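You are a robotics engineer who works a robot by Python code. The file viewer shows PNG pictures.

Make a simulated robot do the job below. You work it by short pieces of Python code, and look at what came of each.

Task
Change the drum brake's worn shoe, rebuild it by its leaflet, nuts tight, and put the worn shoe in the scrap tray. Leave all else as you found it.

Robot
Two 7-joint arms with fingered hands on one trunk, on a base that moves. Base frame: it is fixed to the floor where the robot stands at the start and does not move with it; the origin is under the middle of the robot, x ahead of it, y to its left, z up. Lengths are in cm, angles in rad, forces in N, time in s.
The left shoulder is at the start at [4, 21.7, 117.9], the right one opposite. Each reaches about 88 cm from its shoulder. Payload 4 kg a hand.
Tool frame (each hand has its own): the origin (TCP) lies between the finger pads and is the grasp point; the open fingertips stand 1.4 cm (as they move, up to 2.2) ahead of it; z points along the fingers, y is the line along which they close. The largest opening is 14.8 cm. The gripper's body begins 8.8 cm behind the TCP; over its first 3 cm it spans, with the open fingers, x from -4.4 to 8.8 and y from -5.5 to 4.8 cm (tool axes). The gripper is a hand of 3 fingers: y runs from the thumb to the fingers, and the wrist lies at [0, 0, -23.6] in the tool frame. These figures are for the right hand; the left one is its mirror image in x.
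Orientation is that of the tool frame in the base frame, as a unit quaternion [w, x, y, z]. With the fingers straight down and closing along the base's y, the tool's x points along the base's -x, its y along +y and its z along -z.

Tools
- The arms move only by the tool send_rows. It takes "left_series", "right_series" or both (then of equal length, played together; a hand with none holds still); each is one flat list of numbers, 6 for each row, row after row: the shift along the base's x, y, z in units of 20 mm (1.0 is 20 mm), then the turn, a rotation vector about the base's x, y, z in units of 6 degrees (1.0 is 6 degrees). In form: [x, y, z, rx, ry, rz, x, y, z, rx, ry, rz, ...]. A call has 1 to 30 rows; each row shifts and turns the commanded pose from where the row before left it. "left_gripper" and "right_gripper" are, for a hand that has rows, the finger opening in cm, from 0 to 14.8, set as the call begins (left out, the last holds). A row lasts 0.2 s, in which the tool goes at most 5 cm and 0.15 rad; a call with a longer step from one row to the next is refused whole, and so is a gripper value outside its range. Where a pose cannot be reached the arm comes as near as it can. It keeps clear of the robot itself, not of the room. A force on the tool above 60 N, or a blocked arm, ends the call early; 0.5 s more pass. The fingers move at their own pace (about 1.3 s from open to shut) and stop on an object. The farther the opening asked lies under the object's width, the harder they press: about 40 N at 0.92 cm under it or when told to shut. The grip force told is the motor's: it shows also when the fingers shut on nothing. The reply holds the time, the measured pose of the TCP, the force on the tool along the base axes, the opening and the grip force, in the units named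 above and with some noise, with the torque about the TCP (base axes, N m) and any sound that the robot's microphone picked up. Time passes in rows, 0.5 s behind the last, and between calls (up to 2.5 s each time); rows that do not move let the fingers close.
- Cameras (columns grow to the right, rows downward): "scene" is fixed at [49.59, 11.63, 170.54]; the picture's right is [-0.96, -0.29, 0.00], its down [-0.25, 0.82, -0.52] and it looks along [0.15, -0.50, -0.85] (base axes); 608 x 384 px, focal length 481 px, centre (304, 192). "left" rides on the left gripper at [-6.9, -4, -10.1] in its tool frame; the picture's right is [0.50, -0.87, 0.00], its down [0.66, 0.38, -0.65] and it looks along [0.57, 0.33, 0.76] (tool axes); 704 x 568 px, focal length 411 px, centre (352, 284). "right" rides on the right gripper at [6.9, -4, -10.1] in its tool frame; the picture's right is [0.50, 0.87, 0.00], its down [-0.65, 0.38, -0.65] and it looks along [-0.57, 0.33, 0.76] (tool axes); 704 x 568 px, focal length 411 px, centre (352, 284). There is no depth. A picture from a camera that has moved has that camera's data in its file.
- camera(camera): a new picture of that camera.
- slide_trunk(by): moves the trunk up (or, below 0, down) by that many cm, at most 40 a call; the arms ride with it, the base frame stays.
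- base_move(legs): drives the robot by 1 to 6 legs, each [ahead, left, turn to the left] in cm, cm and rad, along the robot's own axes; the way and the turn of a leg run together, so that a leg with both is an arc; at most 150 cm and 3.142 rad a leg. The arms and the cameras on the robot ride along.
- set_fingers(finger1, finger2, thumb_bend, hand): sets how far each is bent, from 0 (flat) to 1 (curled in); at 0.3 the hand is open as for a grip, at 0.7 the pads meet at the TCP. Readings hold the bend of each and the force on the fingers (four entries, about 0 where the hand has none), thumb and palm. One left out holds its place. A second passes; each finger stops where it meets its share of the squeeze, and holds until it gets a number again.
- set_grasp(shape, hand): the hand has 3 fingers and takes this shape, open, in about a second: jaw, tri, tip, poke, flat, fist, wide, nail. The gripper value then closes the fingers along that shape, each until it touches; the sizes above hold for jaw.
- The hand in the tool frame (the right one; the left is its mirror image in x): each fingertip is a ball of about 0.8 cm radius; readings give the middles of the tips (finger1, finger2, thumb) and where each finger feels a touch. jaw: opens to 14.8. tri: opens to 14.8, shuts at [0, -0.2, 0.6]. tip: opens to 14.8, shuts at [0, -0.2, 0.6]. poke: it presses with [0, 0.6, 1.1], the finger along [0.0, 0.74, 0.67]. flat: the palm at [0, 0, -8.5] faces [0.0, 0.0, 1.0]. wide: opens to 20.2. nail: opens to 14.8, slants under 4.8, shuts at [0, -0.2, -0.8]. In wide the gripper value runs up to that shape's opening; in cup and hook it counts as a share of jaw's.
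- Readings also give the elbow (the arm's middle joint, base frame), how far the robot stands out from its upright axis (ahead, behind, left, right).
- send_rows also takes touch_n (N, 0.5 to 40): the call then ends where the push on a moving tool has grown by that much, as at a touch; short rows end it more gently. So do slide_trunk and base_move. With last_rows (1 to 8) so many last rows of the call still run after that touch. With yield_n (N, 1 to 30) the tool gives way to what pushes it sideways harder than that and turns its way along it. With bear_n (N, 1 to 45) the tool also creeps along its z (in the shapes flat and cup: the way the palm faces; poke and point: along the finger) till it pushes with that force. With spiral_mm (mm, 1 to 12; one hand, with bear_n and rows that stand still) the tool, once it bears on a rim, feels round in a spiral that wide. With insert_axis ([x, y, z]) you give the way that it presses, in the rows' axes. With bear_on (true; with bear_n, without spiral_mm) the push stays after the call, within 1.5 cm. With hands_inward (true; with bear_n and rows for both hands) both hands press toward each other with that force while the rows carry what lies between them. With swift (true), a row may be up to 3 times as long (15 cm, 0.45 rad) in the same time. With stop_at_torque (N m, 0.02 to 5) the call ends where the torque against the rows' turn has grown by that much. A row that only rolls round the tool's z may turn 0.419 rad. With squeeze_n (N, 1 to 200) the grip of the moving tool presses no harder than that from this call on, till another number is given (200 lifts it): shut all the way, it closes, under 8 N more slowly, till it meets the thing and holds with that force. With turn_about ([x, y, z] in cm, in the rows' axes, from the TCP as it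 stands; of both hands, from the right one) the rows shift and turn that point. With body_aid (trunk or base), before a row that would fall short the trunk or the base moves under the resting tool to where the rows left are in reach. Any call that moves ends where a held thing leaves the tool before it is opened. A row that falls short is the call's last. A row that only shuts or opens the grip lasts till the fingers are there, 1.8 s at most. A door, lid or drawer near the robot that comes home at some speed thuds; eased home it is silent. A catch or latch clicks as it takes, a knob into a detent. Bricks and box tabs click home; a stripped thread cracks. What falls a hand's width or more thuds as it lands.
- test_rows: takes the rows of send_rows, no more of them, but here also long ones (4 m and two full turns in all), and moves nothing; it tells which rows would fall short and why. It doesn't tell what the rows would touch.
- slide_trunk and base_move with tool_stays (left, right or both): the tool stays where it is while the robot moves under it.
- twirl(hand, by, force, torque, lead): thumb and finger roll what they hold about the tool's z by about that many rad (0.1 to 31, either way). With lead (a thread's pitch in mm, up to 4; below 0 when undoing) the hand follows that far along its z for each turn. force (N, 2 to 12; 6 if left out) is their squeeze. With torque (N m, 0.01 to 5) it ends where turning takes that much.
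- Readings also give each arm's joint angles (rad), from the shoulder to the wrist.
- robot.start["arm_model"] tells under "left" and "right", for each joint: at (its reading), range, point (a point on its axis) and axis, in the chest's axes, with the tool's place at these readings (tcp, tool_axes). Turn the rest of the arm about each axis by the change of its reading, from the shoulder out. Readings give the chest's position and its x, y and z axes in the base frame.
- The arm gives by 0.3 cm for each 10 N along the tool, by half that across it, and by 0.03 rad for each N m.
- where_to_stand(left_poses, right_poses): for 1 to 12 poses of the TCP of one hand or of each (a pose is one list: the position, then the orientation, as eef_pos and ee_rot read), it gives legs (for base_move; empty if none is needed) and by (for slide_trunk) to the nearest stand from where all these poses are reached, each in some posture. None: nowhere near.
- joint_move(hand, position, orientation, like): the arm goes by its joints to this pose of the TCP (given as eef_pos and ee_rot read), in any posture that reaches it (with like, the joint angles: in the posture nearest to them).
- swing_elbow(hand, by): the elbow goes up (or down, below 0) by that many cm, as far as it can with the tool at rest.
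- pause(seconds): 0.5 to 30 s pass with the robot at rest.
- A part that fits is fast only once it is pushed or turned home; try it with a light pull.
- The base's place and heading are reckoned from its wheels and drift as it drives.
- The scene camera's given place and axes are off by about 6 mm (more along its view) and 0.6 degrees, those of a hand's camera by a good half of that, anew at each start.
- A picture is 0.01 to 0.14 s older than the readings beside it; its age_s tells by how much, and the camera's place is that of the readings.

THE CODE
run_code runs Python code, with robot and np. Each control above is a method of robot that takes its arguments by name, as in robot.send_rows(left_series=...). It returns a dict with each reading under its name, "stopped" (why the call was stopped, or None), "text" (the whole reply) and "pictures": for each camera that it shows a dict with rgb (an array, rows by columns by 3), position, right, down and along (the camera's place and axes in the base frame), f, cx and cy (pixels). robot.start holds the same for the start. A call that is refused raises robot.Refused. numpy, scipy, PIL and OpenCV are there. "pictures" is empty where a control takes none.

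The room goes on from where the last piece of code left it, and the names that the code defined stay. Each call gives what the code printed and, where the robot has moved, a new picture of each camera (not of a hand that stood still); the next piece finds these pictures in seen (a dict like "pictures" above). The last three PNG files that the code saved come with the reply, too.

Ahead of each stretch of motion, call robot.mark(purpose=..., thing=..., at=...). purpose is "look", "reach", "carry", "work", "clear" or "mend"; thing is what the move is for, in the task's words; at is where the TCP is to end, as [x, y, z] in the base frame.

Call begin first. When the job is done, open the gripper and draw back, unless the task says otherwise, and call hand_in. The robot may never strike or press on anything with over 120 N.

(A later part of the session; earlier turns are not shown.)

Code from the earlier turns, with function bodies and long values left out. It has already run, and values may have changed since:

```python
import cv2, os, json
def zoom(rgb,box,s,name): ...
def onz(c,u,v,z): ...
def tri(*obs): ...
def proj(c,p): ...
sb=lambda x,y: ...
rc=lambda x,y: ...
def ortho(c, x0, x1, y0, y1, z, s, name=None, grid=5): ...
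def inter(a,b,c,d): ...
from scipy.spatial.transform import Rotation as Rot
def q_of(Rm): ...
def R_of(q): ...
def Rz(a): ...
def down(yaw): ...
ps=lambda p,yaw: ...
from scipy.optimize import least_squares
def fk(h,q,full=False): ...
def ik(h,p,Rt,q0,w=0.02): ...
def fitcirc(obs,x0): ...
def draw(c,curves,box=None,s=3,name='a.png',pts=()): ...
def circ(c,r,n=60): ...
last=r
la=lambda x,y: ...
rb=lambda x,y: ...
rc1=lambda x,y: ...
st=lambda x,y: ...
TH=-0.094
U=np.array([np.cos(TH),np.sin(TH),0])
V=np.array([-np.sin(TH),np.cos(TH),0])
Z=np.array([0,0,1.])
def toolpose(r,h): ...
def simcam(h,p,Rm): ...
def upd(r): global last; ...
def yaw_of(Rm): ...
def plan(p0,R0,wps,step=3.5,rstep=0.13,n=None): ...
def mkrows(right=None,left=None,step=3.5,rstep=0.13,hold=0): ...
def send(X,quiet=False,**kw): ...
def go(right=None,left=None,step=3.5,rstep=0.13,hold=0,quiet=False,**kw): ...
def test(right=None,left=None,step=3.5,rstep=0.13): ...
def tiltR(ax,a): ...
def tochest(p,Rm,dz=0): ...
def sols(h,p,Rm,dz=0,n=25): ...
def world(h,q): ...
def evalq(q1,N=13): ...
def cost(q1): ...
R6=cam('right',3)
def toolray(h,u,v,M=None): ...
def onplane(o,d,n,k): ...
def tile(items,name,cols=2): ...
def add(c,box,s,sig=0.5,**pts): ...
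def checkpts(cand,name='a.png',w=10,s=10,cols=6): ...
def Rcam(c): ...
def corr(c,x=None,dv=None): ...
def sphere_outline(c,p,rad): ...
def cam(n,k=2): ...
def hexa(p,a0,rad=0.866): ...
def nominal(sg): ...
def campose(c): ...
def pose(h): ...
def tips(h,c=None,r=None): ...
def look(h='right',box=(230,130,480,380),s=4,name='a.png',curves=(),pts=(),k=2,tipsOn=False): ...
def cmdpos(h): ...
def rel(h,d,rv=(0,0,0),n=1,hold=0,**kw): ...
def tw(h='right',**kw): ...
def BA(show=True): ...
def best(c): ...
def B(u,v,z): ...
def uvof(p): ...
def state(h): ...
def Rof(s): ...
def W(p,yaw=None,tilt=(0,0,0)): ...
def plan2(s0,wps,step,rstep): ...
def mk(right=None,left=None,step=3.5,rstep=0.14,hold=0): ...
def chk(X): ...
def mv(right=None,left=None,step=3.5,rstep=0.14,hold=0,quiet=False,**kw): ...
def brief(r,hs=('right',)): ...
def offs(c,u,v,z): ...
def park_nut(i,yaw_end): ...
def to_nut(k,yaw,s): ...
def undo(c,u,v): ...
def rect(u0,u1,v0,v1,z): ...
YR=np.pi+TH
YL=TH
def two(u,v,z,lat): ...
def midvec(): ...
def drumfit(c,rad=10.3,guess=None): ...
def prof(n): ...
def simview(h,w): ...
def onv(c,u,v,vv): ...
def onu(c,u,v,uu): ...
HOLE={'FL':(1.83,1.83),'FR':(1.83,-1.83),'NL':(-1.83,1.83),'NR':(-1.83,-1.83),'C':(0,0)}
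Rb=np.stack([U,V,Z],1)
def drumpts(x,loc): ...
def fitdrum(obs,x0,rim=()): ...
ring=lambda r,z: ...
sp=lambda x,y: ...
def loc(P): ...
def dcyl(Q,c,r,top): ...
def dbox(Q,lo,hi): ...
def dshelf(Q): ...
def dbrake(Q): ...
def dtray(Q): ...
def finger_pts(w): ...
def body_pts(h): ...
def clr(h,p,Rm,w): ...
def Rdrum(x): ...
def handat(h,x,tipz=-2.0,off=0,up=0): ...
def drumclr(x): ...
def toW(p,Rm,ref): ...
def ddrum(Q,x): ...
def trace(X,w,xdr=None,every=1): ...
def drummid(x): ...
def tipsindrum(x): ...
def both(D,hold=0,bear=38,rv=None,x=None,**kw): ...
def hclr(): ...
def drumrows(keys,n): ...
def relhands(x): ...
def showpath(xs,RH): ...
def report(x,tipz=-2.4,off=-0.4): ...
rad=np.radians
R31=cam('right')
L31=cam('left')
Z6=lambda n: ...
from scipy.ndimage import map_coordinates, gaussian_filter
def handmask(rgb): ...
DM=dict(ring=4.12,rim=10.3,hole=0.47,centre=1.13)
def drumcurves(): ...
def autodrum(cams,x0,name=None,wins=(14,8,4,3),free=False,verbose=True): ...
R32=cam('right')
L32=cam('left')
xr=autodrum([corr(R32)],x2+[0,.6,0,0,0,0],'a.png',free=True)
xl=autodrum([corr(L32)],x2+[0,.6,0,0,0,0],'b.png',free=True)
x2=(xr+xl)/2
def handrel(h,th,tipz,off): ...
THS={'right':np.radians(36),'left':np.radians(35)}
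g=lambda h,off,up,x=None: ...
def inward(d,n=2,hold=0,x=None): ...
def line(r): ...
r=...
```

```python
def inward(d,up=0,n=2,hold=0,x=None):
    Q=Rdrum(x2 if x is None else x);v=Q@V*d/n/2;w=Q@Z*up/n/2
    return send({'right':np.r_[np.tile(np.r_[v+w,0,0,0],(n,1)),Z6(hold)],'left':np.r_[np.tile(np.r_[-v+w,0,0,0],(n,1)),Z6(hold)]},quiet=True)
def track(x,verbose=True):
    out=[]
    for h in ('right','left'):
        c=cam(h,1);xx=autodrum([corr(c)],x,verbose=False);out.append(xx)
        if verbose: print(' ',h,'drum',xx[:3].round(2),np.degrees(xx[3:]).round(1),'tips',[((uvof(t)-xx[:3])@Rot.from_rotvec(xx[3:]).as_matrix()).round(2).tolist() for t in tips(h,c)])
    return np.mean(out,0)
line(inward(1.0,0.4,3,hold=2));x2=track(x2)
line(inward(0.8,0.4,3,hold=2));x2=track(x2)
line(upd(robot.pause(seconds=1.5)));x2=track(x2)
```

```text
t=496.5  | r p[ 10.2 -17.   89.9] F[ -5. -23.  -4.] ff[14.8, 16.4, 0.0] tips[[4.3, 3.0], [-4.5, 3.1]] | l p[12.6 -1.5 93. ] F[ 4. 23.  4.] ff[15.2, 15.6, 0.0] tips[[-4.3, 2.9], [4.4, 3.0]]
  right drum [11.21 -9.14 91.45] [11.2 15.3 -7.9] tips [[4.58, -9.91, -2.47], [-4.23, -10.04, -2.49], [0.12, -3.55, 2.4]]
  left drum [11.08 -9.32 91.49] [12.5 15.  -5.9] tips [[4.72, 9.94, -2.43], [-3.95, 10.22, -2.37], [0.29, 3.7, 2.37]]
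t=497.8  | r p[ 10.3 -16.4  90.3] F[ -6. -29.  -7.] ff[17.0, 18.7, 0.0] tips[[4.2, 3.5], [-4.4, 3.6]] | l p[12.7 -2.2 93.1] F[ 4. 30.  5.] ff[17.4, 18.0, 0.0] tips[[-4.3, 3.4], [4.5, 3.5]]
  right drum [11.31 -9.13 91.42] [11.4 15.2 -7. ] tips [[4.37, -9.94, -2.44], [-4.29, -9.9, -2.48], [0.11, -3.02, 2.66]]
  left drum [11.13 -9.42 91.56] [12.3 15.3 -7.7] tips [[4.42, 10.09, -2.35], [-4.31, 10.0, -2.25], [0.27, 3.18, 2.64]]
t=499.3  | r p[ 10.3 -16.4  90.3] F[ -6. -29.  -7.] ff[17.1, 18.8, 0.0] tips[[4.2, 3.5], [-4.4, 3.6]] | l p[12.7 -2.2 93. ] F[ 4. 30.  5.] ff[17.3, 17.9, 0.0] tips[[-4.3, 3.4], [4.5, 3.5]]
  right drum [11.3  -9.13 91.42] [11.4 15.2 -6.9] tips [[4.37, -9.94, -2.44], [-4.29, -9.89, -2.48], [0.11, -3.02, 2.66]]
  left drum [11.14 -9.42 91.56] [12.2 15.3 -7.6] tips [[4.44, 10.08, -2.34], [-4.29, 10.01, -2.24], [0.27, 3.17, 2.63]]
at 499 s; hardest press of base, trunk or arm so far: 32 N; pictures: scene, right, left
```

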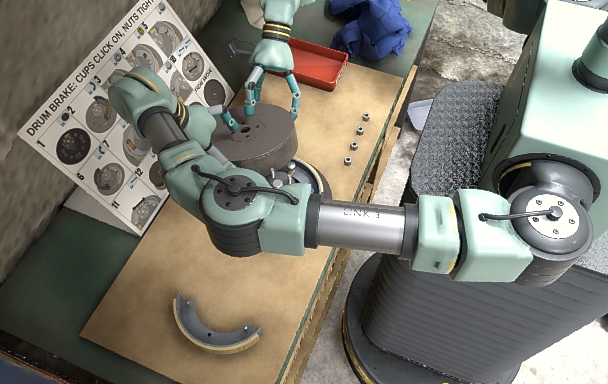

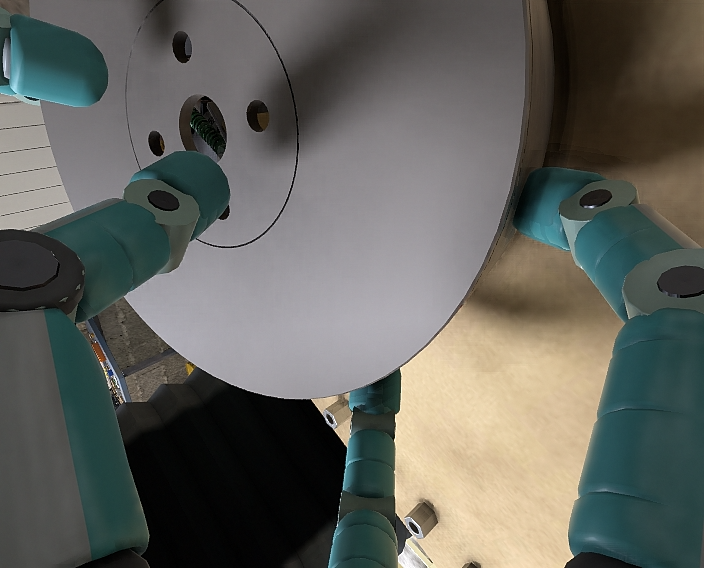

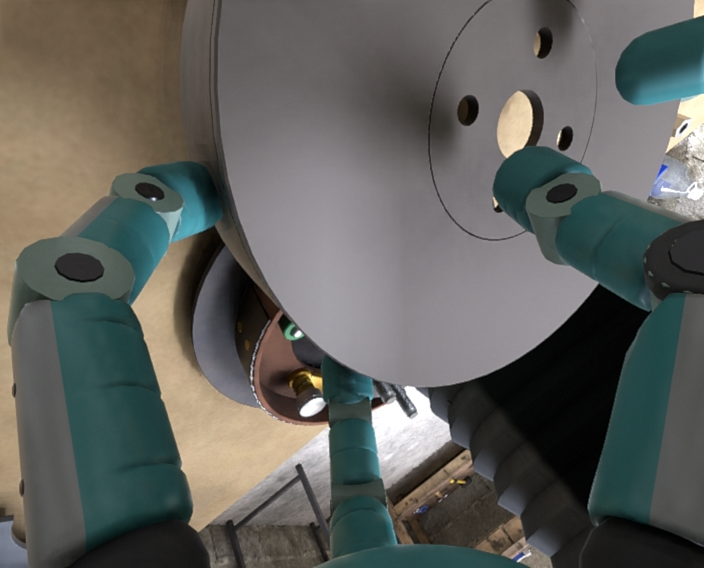

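```python
line(inward(0.5,0.2,2))
Q=Rdrum(x2);n=6;w=prof(n)
vin=Q@V*0.5;up=Z*2.1-V*0.2
X={'right':np.c_[np.outer(w,up+vin)/2,np.zeros((n,3))],'left':np.c_[np.outer(w,up-vin)/2,np.zeros((n,3))]}
X={h:np.r_[x,Z6(2)] for h,x in X.items()}
line(send(X,quiet=True));x3=track(x2+[0,0,1,0,0,0]);print(np.round(drumclr(x3),2));hclr()
line(upd(robot.pause(seconds=1.0)));x3=track(x3)
```

```text
t=500.1  | r p[ 10.6 -16.3  90.4] F[ -7. -34.  -6.] ff[18.6, 20.5, 0.1] tips[[4.4, 3.8], [-4.5, 3.8]] | l p[12.6 -2.4 93.2] F[ 4. 34.  3.] ff[18.6, 19.5, 0.1] tips[[-4.3, 3.7], [4.4, 3.8]]
t=501.8  | r p[ 10.6 -16.2  91.9] F[ -6. -34. -21.] ff[21.2, 19.2, 0.0] tips[[4.8, 4.5], [-4.2, 4.4]] | l p[12.8 -3.1 94.6] F[ 5. 34. -6.] ff[19.0, 16.7, 0.0] tips[[-4.6, 4.0], [4.2, 4.1]]
  right drum [11.58 -9.49 92.51] [12.1 15.1 -7. ] tips [[4.48, -9.93, -2.25], [-4.51, -9.85, -2.08], [-0.26, -2.01, 3.15]]
  left drum [11.5  -9.85 92.38] [14.  13.9  0.4] tips [[5.81, 9.32, -2.17], [-2.87, 10.43, -2.25], [0.38, 2.65, 3.19]]
[ 0.67 14.26  0.95]
right [ 0.6  7.2 10.7  4.5]
left [20.3  3.9 25.7  7.7]
t=502.8  | r p[ 10.6 -16.2  91.9] F[ -6. -34. -20.] ff[20.9, 19.2, 0.0] tips[[4.8, 4.5], [-4.2, 4.4]] | l p[12.8 -3.1 94.6] F[ 5. 34. -6.] ff[19.0, 16.8, 0.0] tips[[-4.6, 4.0], [4.2, 4.1]]
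  right drum [11.56 -9.5  92.52] [12.1 15.1 -7.1] tips [[4.49, -9.92, -2.25], [-4.5, -9.85, -2.08], [-0.26, -2.01, 3.15]]
  left drum [11.48 -9.85 92.39] [12.9 15.  -7.9] tips [[4.4, 10.07, -2.16], [-4.35, 9.9, -2.24], [-0.01, 2.68, 3.2]]
at 503 s; hardest press of base, trunk or arm so far: 32 N; pictures: scene, right, left
```

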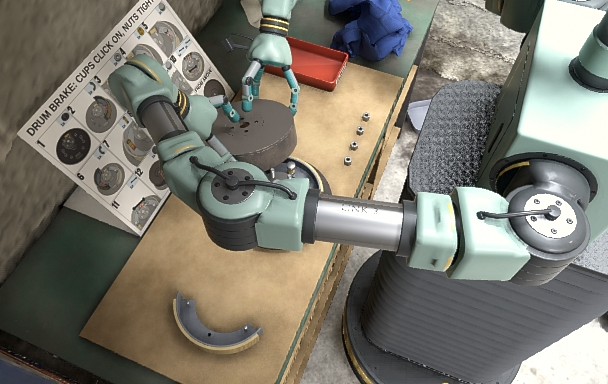

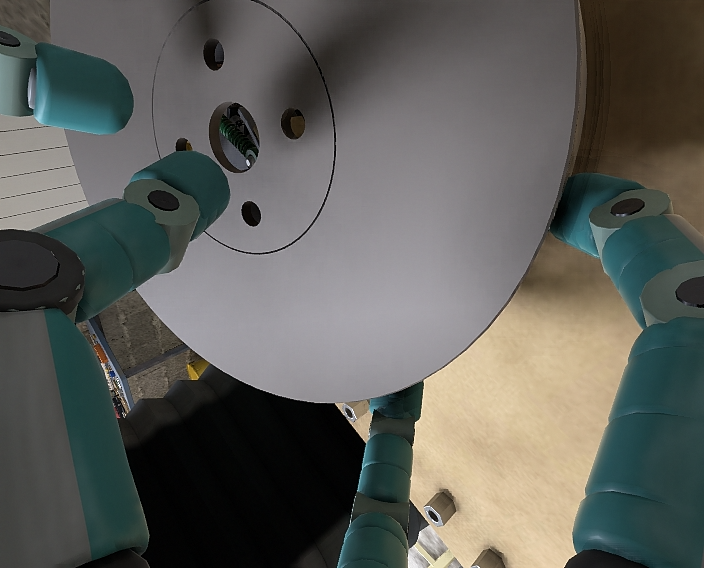

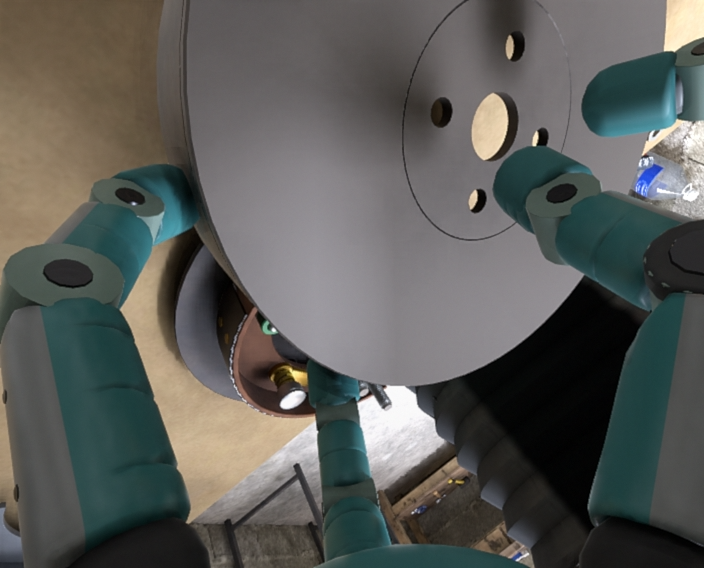

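```python
def clrT(h,p,Rm,T):
    F=finger_pts(8.4).copy();T=np.array(T,float)
    order=[0,1,2] if h=='right' else [1,0,2]
    for k in range(3):
        az=np.radians([30,150,270][k]);d=T[order[k]]-np.array([5*np.cos(az),5*np.sin(az),.6])
        F[6*k:6*k+6,:3]+=np.outer([1,.88,.75,.58,.4,.2],d)
    A=np.r_[F,body_pts(h)];Q=loc(p+A[:,:3]@Rm.T)
    return np.array([(dshelf(Q)-A[:,3]).min(),(dbrake(Q)-A[:,3]).min(),(dtray(Q)-A[:,3]).min()])
def showpath(xs,RH,extra=None):
    for i,x in enumerate(xs):
        Q=Rdrum(x);o=[]
        for h in RH:
            t,Rm=RH[h]
            if extra is not None and h=='right':
                E=tiltR(U,extra[i]);pv=-V*9.9-Z*2.2;t=pv+E@(t-pv);Rm=E@Rm
            o.append(np.round(clrT(h,B(*x[:3])+Q@t,Q@Rm,last[h+'_fingertips']),1))
            if h=='right': o.append(uvof(B(*x[:3])+Q@t-23.6*(Q@Rm)[:,2]).round(1))
        print(np.r_[x[:3],np.degrees(x[3:])].round(1),np.round(drumclr(x),1),*o)
RH=relhands(x3)
keys=[x3,np.r_[11.4,-11.2,92.7,rad([17,12,-6.5])],np.r_[11.3,-14,92.8,rad([19,8.5,-5])],np.r_[11.4,-18,92.2,rad([18,4,-3])],np.r_[11.5,-20.6,90.8,rad([10,1,-1])],np.r_[11.5,-20.9,89.3,rad([3,0,0])],[11.5,-20.9,88.35,0,0,0]]
D,RV,xs=drumrows(keys,20);showpath(xs,RH)
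```

```text
[11.5 -9.7 92.5 12.5 15.  -7.5] [ 0.7 14.3  1. ] [ 0.6  8.3 10.3] [ 13.1 -33.1 108. ] [20.3  3.1 25.7]
[11.5 -9.9 92.5 13.4 14.5 -7.3] [ 0.8 14.1  1. ] [ 1.   8.4 10.1] [ 12.9 -33.6 107.7] [19.8  3.3 25.5]
[ 11.5 -10.4  92.6  15.1  13.5  -7. ] [ 0.8 13.8  1. ] [1.9 8.7 9.6] [ 12.6 -34.5 107.2] [18.9  3.6 25. ]
[ 11.4 -11.2  92.7  16.9  12.1  -6.5] [ 0.9 13.3  1. ] [3.  9.1 8.9] [ 12.2 -35.7 106.5] [17.6  3.9 24.2]
[ 11.4 -11.9  92.7  17.8  11.   -6.1] [ 1.  12.6  1.1] [3.8 9.7 8.2] [ 11.9 -36.7 106.2] [16.7  4.  23.5]
[ 11.3 -12.7  92.8  18.5  10.   -5.7] [ 1.1 11.9  1.1] [ 4.5 10.3  7.6] [ 11.7 -37.6 106. ] [15.8  4.1 22.8]
[ 11.3 -13.5  92.8  18.9   9.1  -5.3] [ 1.2 11.2  1.1] [ 4.7 10.9  6.9] [ 11.6 -38.5 105.8] [15.   4.2 22.1]
[ 11.3 -14.2  92.8  19.    8.2  -4.9] [ 1.3 10.4  1.1] [ 4.7 11.4  6.3] [ 11.5 -39.3 105.8] [14.2  4.2 21.4]
[ 11.3 -15.   92.7  18.9   7.3  -4.5] [1.4 9.6 1.1] [ 4.7 12.   5.7] [ 11.4 -40.  105.8] [13.6  4.1 20.7]
[ 11.3 -15.8  92.7  18.8   6.4  -4.1] [1.4 8.8 1.1] [ 4.7 12.5  5.1] [ 11.3 -40.8 105.8] [13.   4.1 20. ]
[ 11.4 -16.6  92.5  18.6   5.6  -3.8] [1.3 8.  1. ] [ 4.7 13.   4.6] [ 11.2 -41.5 105.8] [12.5  4.  19.3]
[ 11.4 -17.3  92.4  18.3   4.8  -3.4] [1.3 7.2 0.9] [ 4.8 13.5  4. ] [ 11.1 -42.2 105.7] [12.   3.9 18.6]
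[ 11.4 -18.1  92.2  18.    3.9  -3. ] [1.3 6.4 0.8] [ 4.8 14.   3.6] [ 11.1 -42.8 105.7] [11.6  3.7 17.9]
[ 11.4 -18.9  91.9  16.8   3.1  -2.5] [1.3 5.5 0.8] [ 4.6 14.6  3.1] [ 11.1 -43.3 105.9] [11.5  3.4 17.1]
[ 11.5 -19.7  91.6  14.7   2.3  -1.9] [1.8 4.4 0.8] [ 4.  15.1  2.5] [ 11.1 -43.6 106.5] [11.6  3.  16.4]
[ 11.5 -20.3  91.2  12.    1.5  -1.4] [2.5 3.5 0.8] [ 3.4 15.4  2. ] [ 11.1 -43.6 107.1] [12.1  2.6 15.7]
[ 11.5 -20.7  90.7   9.2   0.8  -0.9] [2.9 2.8 0.7] [ 2.8 15.5  1.6] [ 11.1 -43.1 107.7] [13.   2.3 15.3]
[ 11.5 -20.8  89.9   5.5   0.2  -0.2] [2.2 2.3 0.6] [ 2.1 15.3  1.3] [ 11.1 -42.1 108.4] [14.4  1.7 14.9]
[ 11.5 -20.9  89.1   2.2   0.    0. ] [2.1 2.  0.3] [ 1.7 15.   1.1] [ 11.1 -41.1 108.8] [15.8  1.2 14.6]
[ 11.5 -20.9  88.6   0.6   0.    0. ] [2.2 1.8 0.1] [ 1.7 14.8  1. ] [ 11.1 -40.5 108.8] [16.6  0.7 14.5]
[ 11.5 -20.9  88.4  -0.    0.    0. ] [2.3 1.8 0. ] [ 1.7 14.7  0.9] [ 11.1 -40.3 108.8] [17.   0.5 14.4]
at 503 s; hardest press of base, trunk or arm so far: 32 N; pictures: none, as the robot has not moved
```

```python
def rigidrows(xs,hold=1):
    X={}
    for h in ('right','left'):
        p=state(h)[:3];t=Rdrum(xs[0]).T@(p-B(*xs[0][:3]));Pp=np.array([B(*x[:3])+Rdrum(x)@t for x in xs]);Rr_=Rot.from_matrix([Rdrum(x) for x in xs])
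        X[h]=np.r_[np.c_[np.diff(Pp,axis=0)/2,(Rr_[1:]*Rr_[:-1].inv()).as_rotvec()/np.radians(6)],Z6(hold)]
    return X
def tipdepth(x):
    out=[]
    for h in ('right','left'):
        c=cam(h,1);xx=autodrum([corr(c)],x,verbose=False,wins=(8,4,3))
        out+=[((uvof(t)-xx[:3])@Rot.from_rotvec(xx[3:]).as_matrix())[2] for t in tips(h,c)[:2]]
    return np.array(out)
def carry(keys,n,**kw):
    D,RV,xs=drumrows(keys,n);X=rigidrows(xs);t=chk(X);assert t.startswith('every row'),t
    r=send(X,quiet=True,**kw);line(r);x=track(xs[-1],False);x=track(x);print('  clear',np.round(drumclr(x),2),[clrT(h,*pose(h),r[h+'_fingertips']).round(1) for h in ('right','left')])
    return x,r
x4,r=carry([x3,keys[1],keys[2]],9)
```

```text
t=505.1  | r p[ 10.4 -20.4  91.4] F[ -4. -33. -25.] ff[20.8, 20.3, 0.0] tips[[4.7, 4.6], [-4.1, 4.7]] | l p[12.  -8.1 95.7] F[ 4. 33. -2.] ff[17.6, 16.2, 0.0] tips[[-4.6, 4.0], [4.2, 4.1]]
  right drum [ 11.35 -14.26  92.59] [19.2  8.6 -5.2] tips [[4.44, -9.94, -2.17], [-4.4, -9.86, -2.22], [-0.25, -1.82, 3.12]]
  left drum [ 10.98 -14.47  92.68] [20.   8.8 -6.3] tips [[4.3, 10.09, -2.17], [-4.45, 9.84, -2.22], [-0.02, 2.72, 3.28]]
  clear [ 1.28 10.35  0.88] [array([ 4.9, 11.3,  6. ]), array([14.2,  4.3, 21.4])]
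at 505 s; hardest press of base, trunk or arm so far: 32 N; pictures: scene, right, left
```

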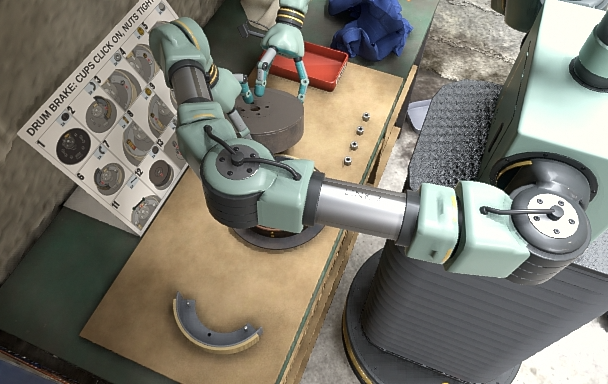

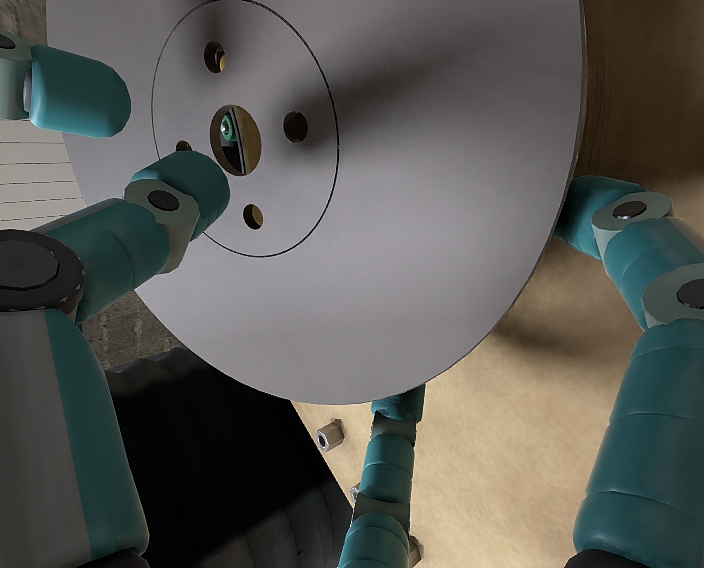

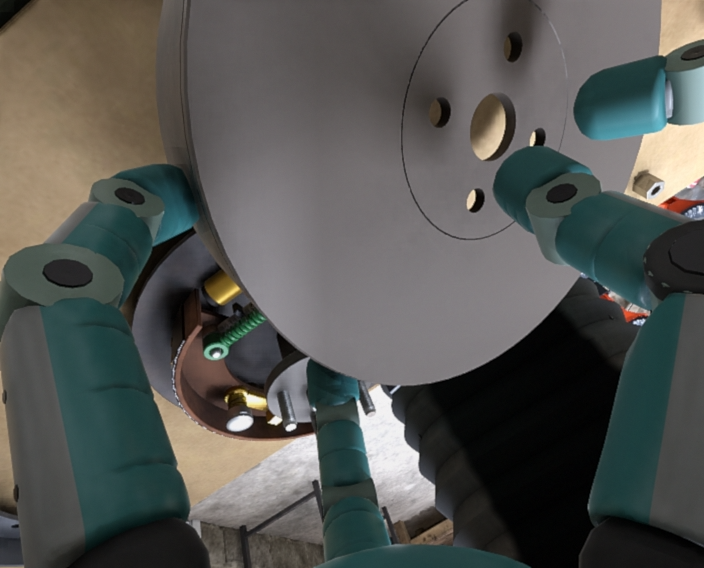

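```python
x5,r=carry([x4,np.r_[11.5,-18.2,92.2,rad([18,4,-3])],np.r_[11.6,-20.7,90.8,rad([10,1,-1])]],13)
```

```text
t=508.0  | r p[ 11.3 -26.8  90.7] F[ -1. -34. -19.] ff[19.3, 19.6, 0.0] tips[[4.7, 4.6], [-4.3, 4.6]] | l p[ 11.5 -13.9  92.8] F[ 1. 33. -7.] ff[17.5, 17.9, 0.0] tips[[-4.6, 4.1], [4.3, 4.2]]
  right drum [ 11.39 -20.4   90.59] [ 9.1  0.7 -0.5] tips [[4.51, -9.92, -2.13], [-4.52, -9.81, -2.13], [-0.17, -1.88, 3.3]]
  left drum [ 11.22 -20.73  90.71] [ 9.8  0.5 -1.2] tips [[4.46, 10.06, -2.14], [-4.48, 9.98, -2.01], [0.11, 2.57, 3.29]]
  clear [2.73 2.95 0.67] [array([ 2.8, 15.3,  1.7]), array([12.8,  2.1, 15.3])]
at 508 s; hardest press of base, trunk or arm so far: 32 N; pictures: scene, right, left
```

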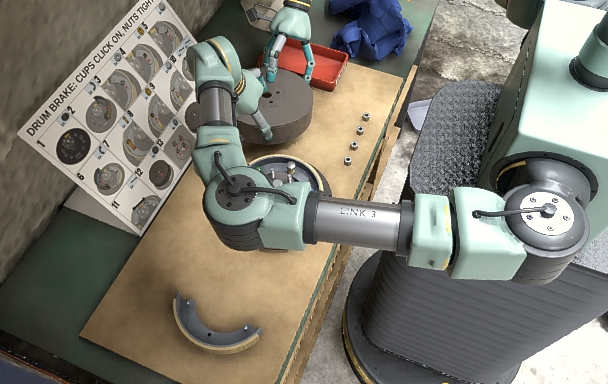

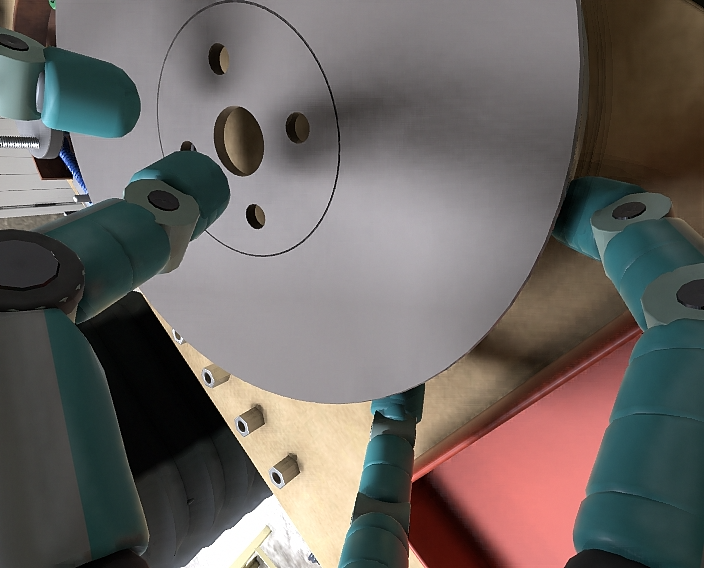

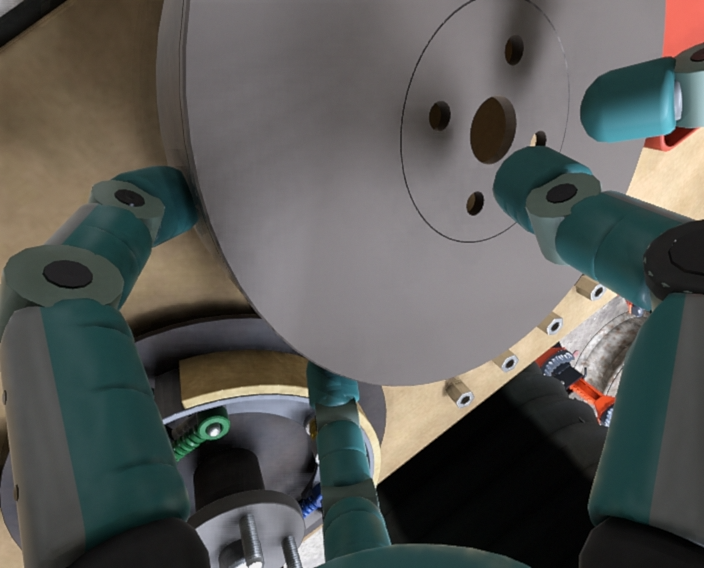

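```python
x6,r=carry([x5,np.r_[11.7,-21.15,89.3,rad([3,0,0])],np.r_[11.7,-21.15,88.35,0,0,0],np.r_[11.7,-21.15,87.6,0,0,0]],9)
```

```text
t=510.2  | r p[ 11.8 -27.3  89.1] F[  1. -35.  -4.] ff[18.4, 19.6, 0.0] tips[[4.7, 4.5], [-4.3, 4.5]] | l p[ 11.6 -14.   89.2] F[-1. 34.  2.] ff[18.3, 19.6, 0.0] tips[[-4.6, 4.1], [4.4, 4.1]]
  right drum [ 11.78 -20.6   88.36] [-0.2 -0.   1. ] tips [[4.44, -9.99, -2.16], [-4.56, -9.78, -2.21], [-0.15, -1.99, 3.16]]
  left drum [ 12.06 -20.62  88.48] [ 6.2  8.1 -9.6] tips [[2.73, 9.98, -2.86], [-6.08, 8.27, -3.91], [-1.17, 2.36, 2.72]]
  clear [ 1.83  2.33 -0.82] [array([ 1.7, 14.8,  1. ]), array([17. ,  0.6, 14.4])]
at 510 s; hardest press of base, trunk or arm so far: 32 N; pictures: scene, right, left
```

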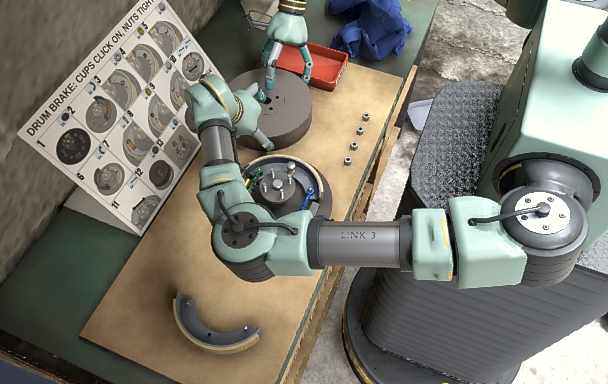

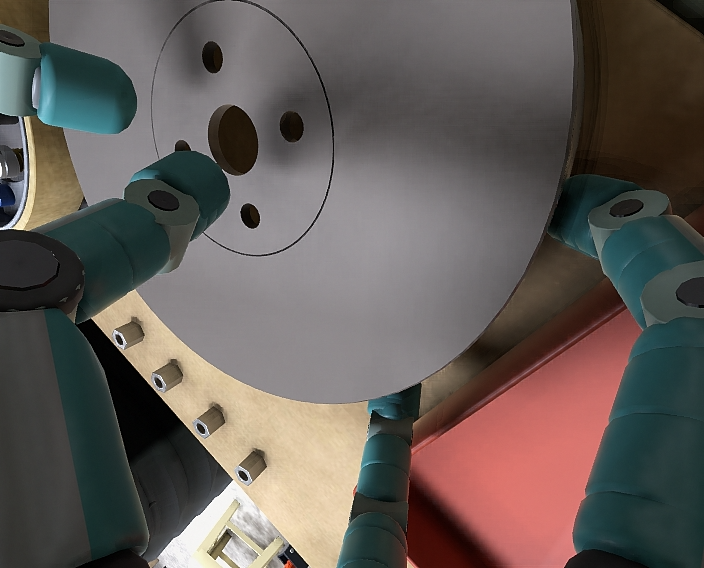

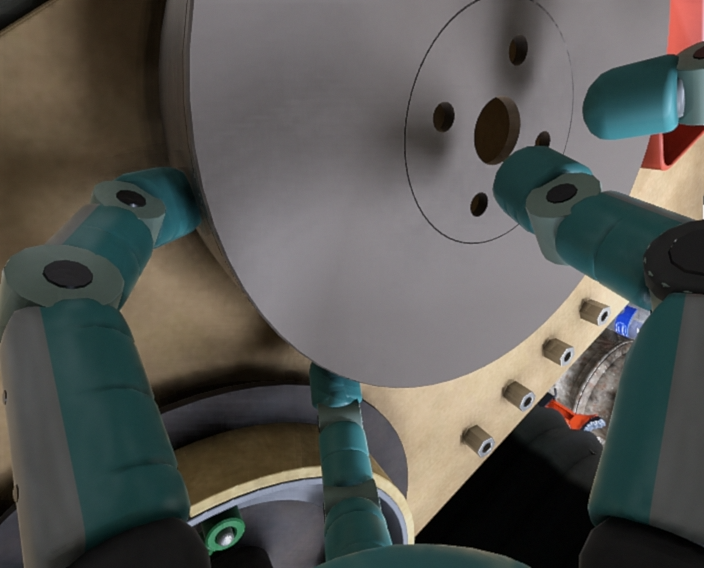

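```python
XP=np.r_[11.75,-20.65,88.36,0,0,rad(1.0)]
sr,sl=state('right'),state('left');print(uvof(sr[:3]),sr[3:],uvof(sl[:3]),sl[3:])
for h in ('right','left'):
    for th in (30,35,42):
        THS[h]=rad(th)
        print(h,th,[(off,tz,uvof(handat(h,XP,tz,off)[0]).round(1).tolist(),np.round(clr(h,*handat(h,XP,tz,off),8.4)[:3],1).tolist()) for off,tz in [(-0.3,-1.3),(0.3,-0.6),(1.4,-0.6),(0.6,1.5)]])
```

```text
[ 11.58 -25.37  89.49] [ 3.05  0.59 -0.05  0.  ] [ 11.41 -15.59  89.35] [-0.07 -0.6   0.06  0.  ]
right 30 [(-0.3, -1.3, [11.9, -28.8, 88.8], [1.2, 15.9, 1.1]), (0.3, -0.6, [11.9, -29.4, 89.5], [0.5, 16.7, 1.1]), (1.4, -0.6, [11.9, -30.5, 89.5], [0.5, 17.6, 0.5]), (0.6, 1.5, [11.9, -29.7, 91.6], [-1.6, 17.5, 2.7])]
right 35 [(-0.3, -1.3, [11.9, -29.0, 89.0], [2.2, 16.4, 1.0]), (0.3, -0.6, [11.9, -29.6, 89.7], [1.5, 17.2, 1.1]), (1.4, -0.6, [11.9, -30.7, 89.7], [1.5, 18.1, 0.5]), (0.6, 1.5, [11.9, -29.9, 91.8], [-0.6, 18.0, 2.7])]
right 42 [(-0.3, -1.3, [11.9, -29.2, 89.2], [3.8, 17.2, 0.9]), (0.3, -0.6, [11.9, -29.8, 89.9], [3.1, 17.9, 1.1]), (1.4, -0.6, [11.9, -30.9, 89.9], [3.1, 18.9, 0.5]), (0.6, 1.5, [11.9, -30.1, 92.0], [1.0, 18.7, 2.7])]
left 30 [(-0.3, -1.3, [11.6, -12.5, 88.8], [17.4, 0.5, 15.5]), (0.3, -0.6, [11.6, -11.9, 89.5], [17.3, 0.4, 16.2]), (1.4, -0.6, [11.6, -10.8, 89.5], [18.0, -0.2, 17.3]), (0.6, 1.5, [11.6, -11.6, 91.6], [16.0, 1.4, 17.3])]
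left 35 [(-0.3, -1.3, [11.6, -12.3, 89.0], [18.2, 0.2, 16.0]), (0.3, -0.6, [11.6, -11.7, 89.7], [18.1, 0.2, 16.8]), (1.4, -0.6, [11.6, -10.6, 89.7], [18.9, -0.4, 17.8]), (0.6, 1.5, [11.6, -11.4, 91.8], [16.9, 1.3, 17.8])]
left 42 [(-0.3, -1.3, [11.6, -12.1, 89.2], [19.5, -0.2, 16.8]), (0.3, -0.6, [11.6, -11.5, 89.9], [19.4, 0.0, 17.6]), (1.4, -0.6, [11.6, -10.4, 89.9], [20.2, -0.6, 18.6]), (0.6, 1.5, [11.6, -11.2, 92.0], [18.2, 1.2, 18.7])]
at 510 s; hardest press of base, trunk or arm so far: 32 N; pictures: scene
```

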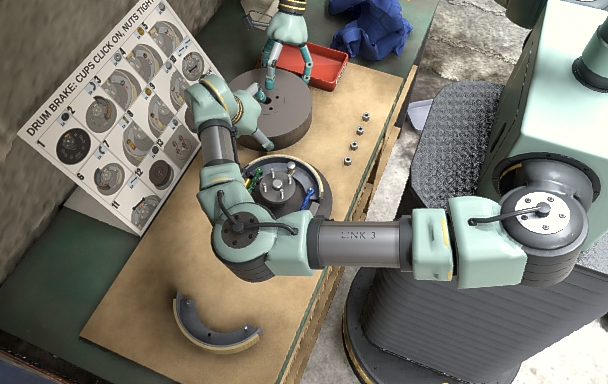

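```python
def gp(h,th,off,tz,x=None):
    THS[h]=rad(th);return toW(*handat(h,XP if x is None else x,tz,off),YR if h=='right' else YL)
robot.mark(purpose='clear',thing='brake drum',at=list(B(-3,-30,93)))
r=mv([gp('right',38,-0.7,-1.7)],[gp('left',31,-0.7,-1.7)],step=0.7,quiet=True);line(r)
wr=[gp('right',39,0.4,-1.2),gp('right',42,1.5,-0.2)];wl=[gp('left',30,0.25,-1.1),gp('left',28,0.6,1.2)]
X=mk(wr,wl,step=0.7);X={h:np.r_[Z6(1),x] for h,x in X.items()};trace(X,dict(right=8.4,left=8.4),XP)
r=send(X,quiet=True,right_gripper=8.4,left_gripper=8.4);line(r)
XP=autodrum([corr(cam('right',1))],XP);print(autodrum([corr(cam('left',1))],XP))
for p,yaw in [((7,-2,100),TH),((5,-2,99),TH),((4,0,100),TH+.5),((4,0,100),TH+1.57),((4,0,100),TH-1.57)]:
    print(p,yaw,proj(simview('left',W(B(*p),yaw)),[B(0,0,90),B(9,0,87),B(-9,0,87),B(0,9,87),B(0,-9,87)]).round().tolist())
```

```text
t=512.0  | r p[ 11.8 -29.3  88.6] F[  1. -13.  -3.] ff[9.4, 10.9, 0.1] tips[[4.3, 2.8], [-4.1, 2.7]] | l p[ 11.7 -12.4  88.3] F[-1. 12. -1.] ff[8.9, 8.1, 0.1] tips[[-4.1, 2.6], [4.2, 2.5]]
right 7 rows; min clearance shelf,brake,tray,mat,drum [ 2.7 16.3  0.5  2.4 -0.6] at [5 0 4 0 0]
left 7 rows; min clearance shelf,brake,tray,mat,drum [15.8  0.2 15.2  2.4 -0.6] at [6 1 0 0 0]
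t=514.8  | r p[ 12.  -31.   90.3] F[ 0.  0. -0.] ff[0.1, 0.1, 0.0] tips[[4.3, 2.5], [-4.3, 2.5]] | l p[ 11.5 -11.7  91.3] F[ 1.  0. -0.] ff[0.1, 0.0, 0.0] tips[[-4.2, 2.5], [4.4, 2.5]]
drum [ 11.8  -20.61  88.28] [-0.2 -0.3 -0.1] n [51 44 60 44] med 0.5 []
drum [ 11.61 -20.9   88.43] [ 0.4 -0.4  2. ] n [48 43 46 43] med 0.43 []
[ 11.61 -20.9   88.43   0.01  -0.01   0.04]
(7, -2, 100) -0.094 [[381.0, 254.0], [301.0, 105.0], [432.0, 311.0], [270.0, 279.0], [513.0, 163.0]]
(5, -2, 99) -0.094 [[366.0, 240.0], [277.0, 75.0], [423.0, 304.0], [250.0, 269.0], [509.0, 141.0]]
(4, 0, 100) 0.406 [[354.0, 211.0], [350.0, 11.0], [356.0, 294.0], [208.0, 188.0], [501.0, 182.0]]
(4, 0, 100) 1.476 [[287.0, 178.0], [437.0, 69.0], [180.0, 220.0], [179.0, -9.0], [367.0, 260.0]]
(4, 0, 100) -1.6640000000000001 [[427.0, 98.0], [279.0, 162.0], [603.0, -28.0], [476.0, 211.0], [326.0, -133.0]]
at 515 s; hardest press of base, trunk or arm so far: 32 N; pictures: scene, right, left
```

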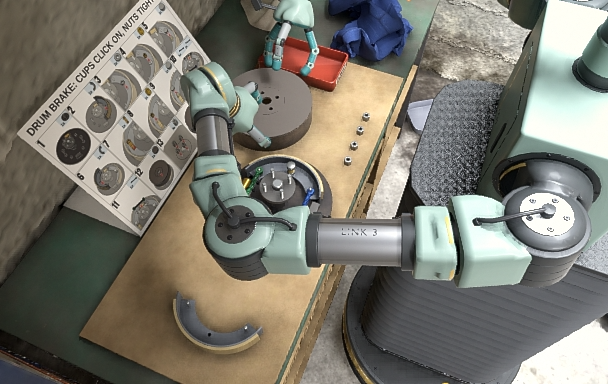

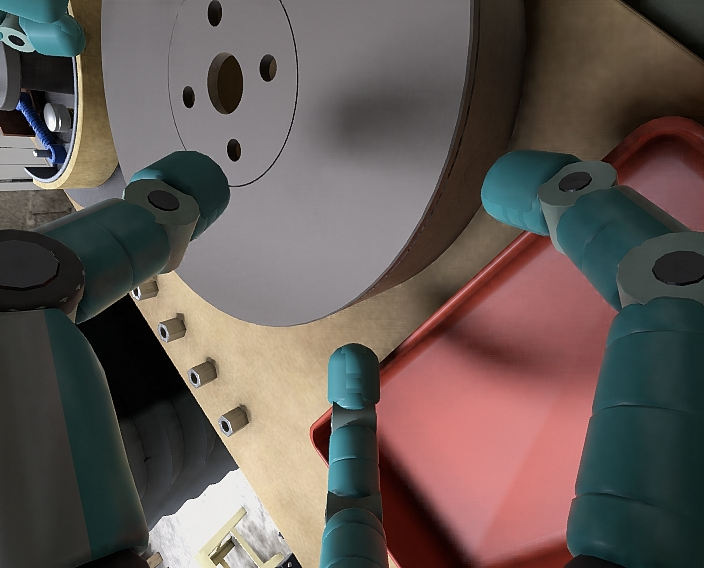

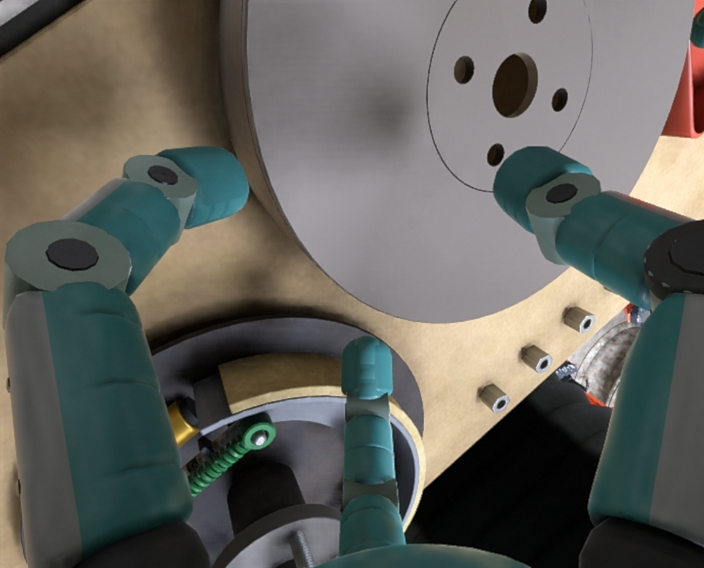

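```python
XP=np.r_[11.72,-20.72,88.35,0,0,rad(0.8)]
tp=[B(0,0,90),B(9,0,87),B(-9,0,87),B(0,9,87),B(0,-9,87)]
for p,yaw,tl in [((-11,-18,99),0.45,0),((-10,-16,101),0.45,0.1),((-11,-15,102),0.35,0.15),((-12,-14,103),0.3,0.2)]:
    d=-np.array([p[0],p[1]]);d=d/np.linalg.norm(d);ax=np.cross(-Z,U*d[0]+V*d[1])
    w=W(B(*p),yaw,ax*tl);c=simview('right',w);print(p,yaw,tl,uvof(c['position']).round(1),proj(c,tp).round().tolist())
d=np.array([11,15]);d=d/np.linalg.norm(d);RW=W(B(-11,-15.5,102),0.36,np.cross(-Z,U*d[0]+V*d[1])*0.15)
sr=state('right');a1=sr.copy();a1[:3]=B(3,-31.6,90.6)
wr=[a1,W(B(-5,-29,94.5),2.7,U*0.5),W(B(-10,-21,100),1.5,U*.2),RW]
wl=[W(B(10.5,-8,96.5),0,-U*.3),W(B(5,0,100),0.4)]
X=mk(wr,wl,step=3);print(chk(X));trace(X,dict(right=8.4,left=12),XP)
```

```text
(-11, -18, 99) 0.45 0 [-14.8 -25.  109.1] [[340.0, 400.0], [258.0, 399.0], [439.0, 337.0], [386.0, 419.0], [281.0, 305.0]]
(-10, -16, 101) 0.45 0.1 [-14.4 -23.8 110.3] [[340.0, 337.0], [260.0, 338.0], [438.0, 274.0], [385.0, 359.0], [280.0, 240.0]]
(-11, -15, 102) 0.35 0.15 [-16.4 -22.7 110.8] [[346.0, 312.0], [272.0, 318.0], [439.0, 244.0], [397.0, 332.0], [278.0, 221.0]]
(-12, -14, 103) 0.3 0.2 [-18.  -21.7 111.3] [[342.0, 288.0], [273.0, 297.0], [431.0, 218.0], [397.0, 307.0], [270.0, 200.0]]
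every row is in reach
left fingertips at the last pose, as now bent (base frame): [[76.6, -32.9, 99.4], [68.6, -36.3, 99.4], [75.5, -41.5, 99.4]]
right fingertips at the last pose, as now bent (base frame): [[51.4, -49.9, 101.0], [59.4, -46.9, 102.1], [58.1, -55.4, 101.1]]
right 30 rows; min clearance shelf,brake,tray,mat,drum [ 2.8 13.   0.8  4.   0.8] at [ 1 29  0  0  2]
left 30 rows; min clearance shelf,brake,tray,mat,drum [14.3 -0.2 16.1  5.   2.2] at [8 0 0 0 0]
at 515 s; hardest press of base, trunk or arm so far: 32 N; pictures: scene
```

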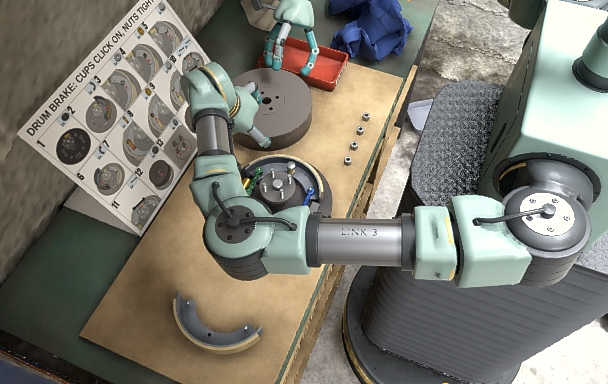

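```python
RW=W(B(-11,-15.5,102),0.36,np.cross(-Z,U*d[0]+V*d[1])*0.2)
wr[-1]=RW
X=mk(wr,wl,step=3);print(chk(X));trace(X,dict(right=8.4,left=8.4),XP)
robot.mark(purpose='reach',thing='green return spring',at=list(B(5,0,100)))
r=send(X)
R33=cam('right',4);L33=cam('left',4);S33=cam('scene',4)
zoom(R33['rgb'],(230,170,480,370),5.5,'a.png');zoom(L33['rgb'],(170,0,540,350),3.6,'b.png')
```

```text
every row is in reach
left fingertips at the last pose, as now bent (base frame): [[76.6, -32.9, 99.4], [68.6, -36.3, 99.4], [75.5, -41.5, 99.4]]
right fingertips at the last pose, as now bent (base frame): [[51.4, -49.8, 100.9], [59.4, -46.9, 102.4], [58.1, -55.4, 101.0]]
right 30 rows; min clearance shelf,brake,tray,mat,drum [ 2.8 13.2  0.8  4.   0.8] at [ 1 28  0  0  2]
left 30 rows; min clearance shelf,brake,tray,mat,drum [14.3  1.2 17.1  5.4  1.2] at [8 0 0 0 0]
t=522.0 stop=None
 right p=[56.21, -50.65, 102.13] yaw=0.372 z=[0.131, 0.145, -0.981] F=[0.1, -0.1, 0.7] T=[0.0, 0.0, 0.01] w=8.43 gf=0.0 ff=[0.1, 0.1, 0.0, 0.1, 0.0, 0.1]
 left p=[73.7, -36.98, 100.01] yaw=0.401 z=[-0.004, -0.001, -1.0] F=[-1.1, -0.7, -1.0] T=[-0.01, -0.02, 0.01] w=8.43 gf=0.1 ff=[0.1, 0.1, 0.1, 0.0, 0.0, 0.0]
  >> hardest press of base, trunk or arm so far: 32 N
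  >> stops so far: 1, the hardest at 89 N
at 522 s; hardest press of base, trunk or arm so far: 32 N; pictures: scene, right, left, a.png, b.png
```

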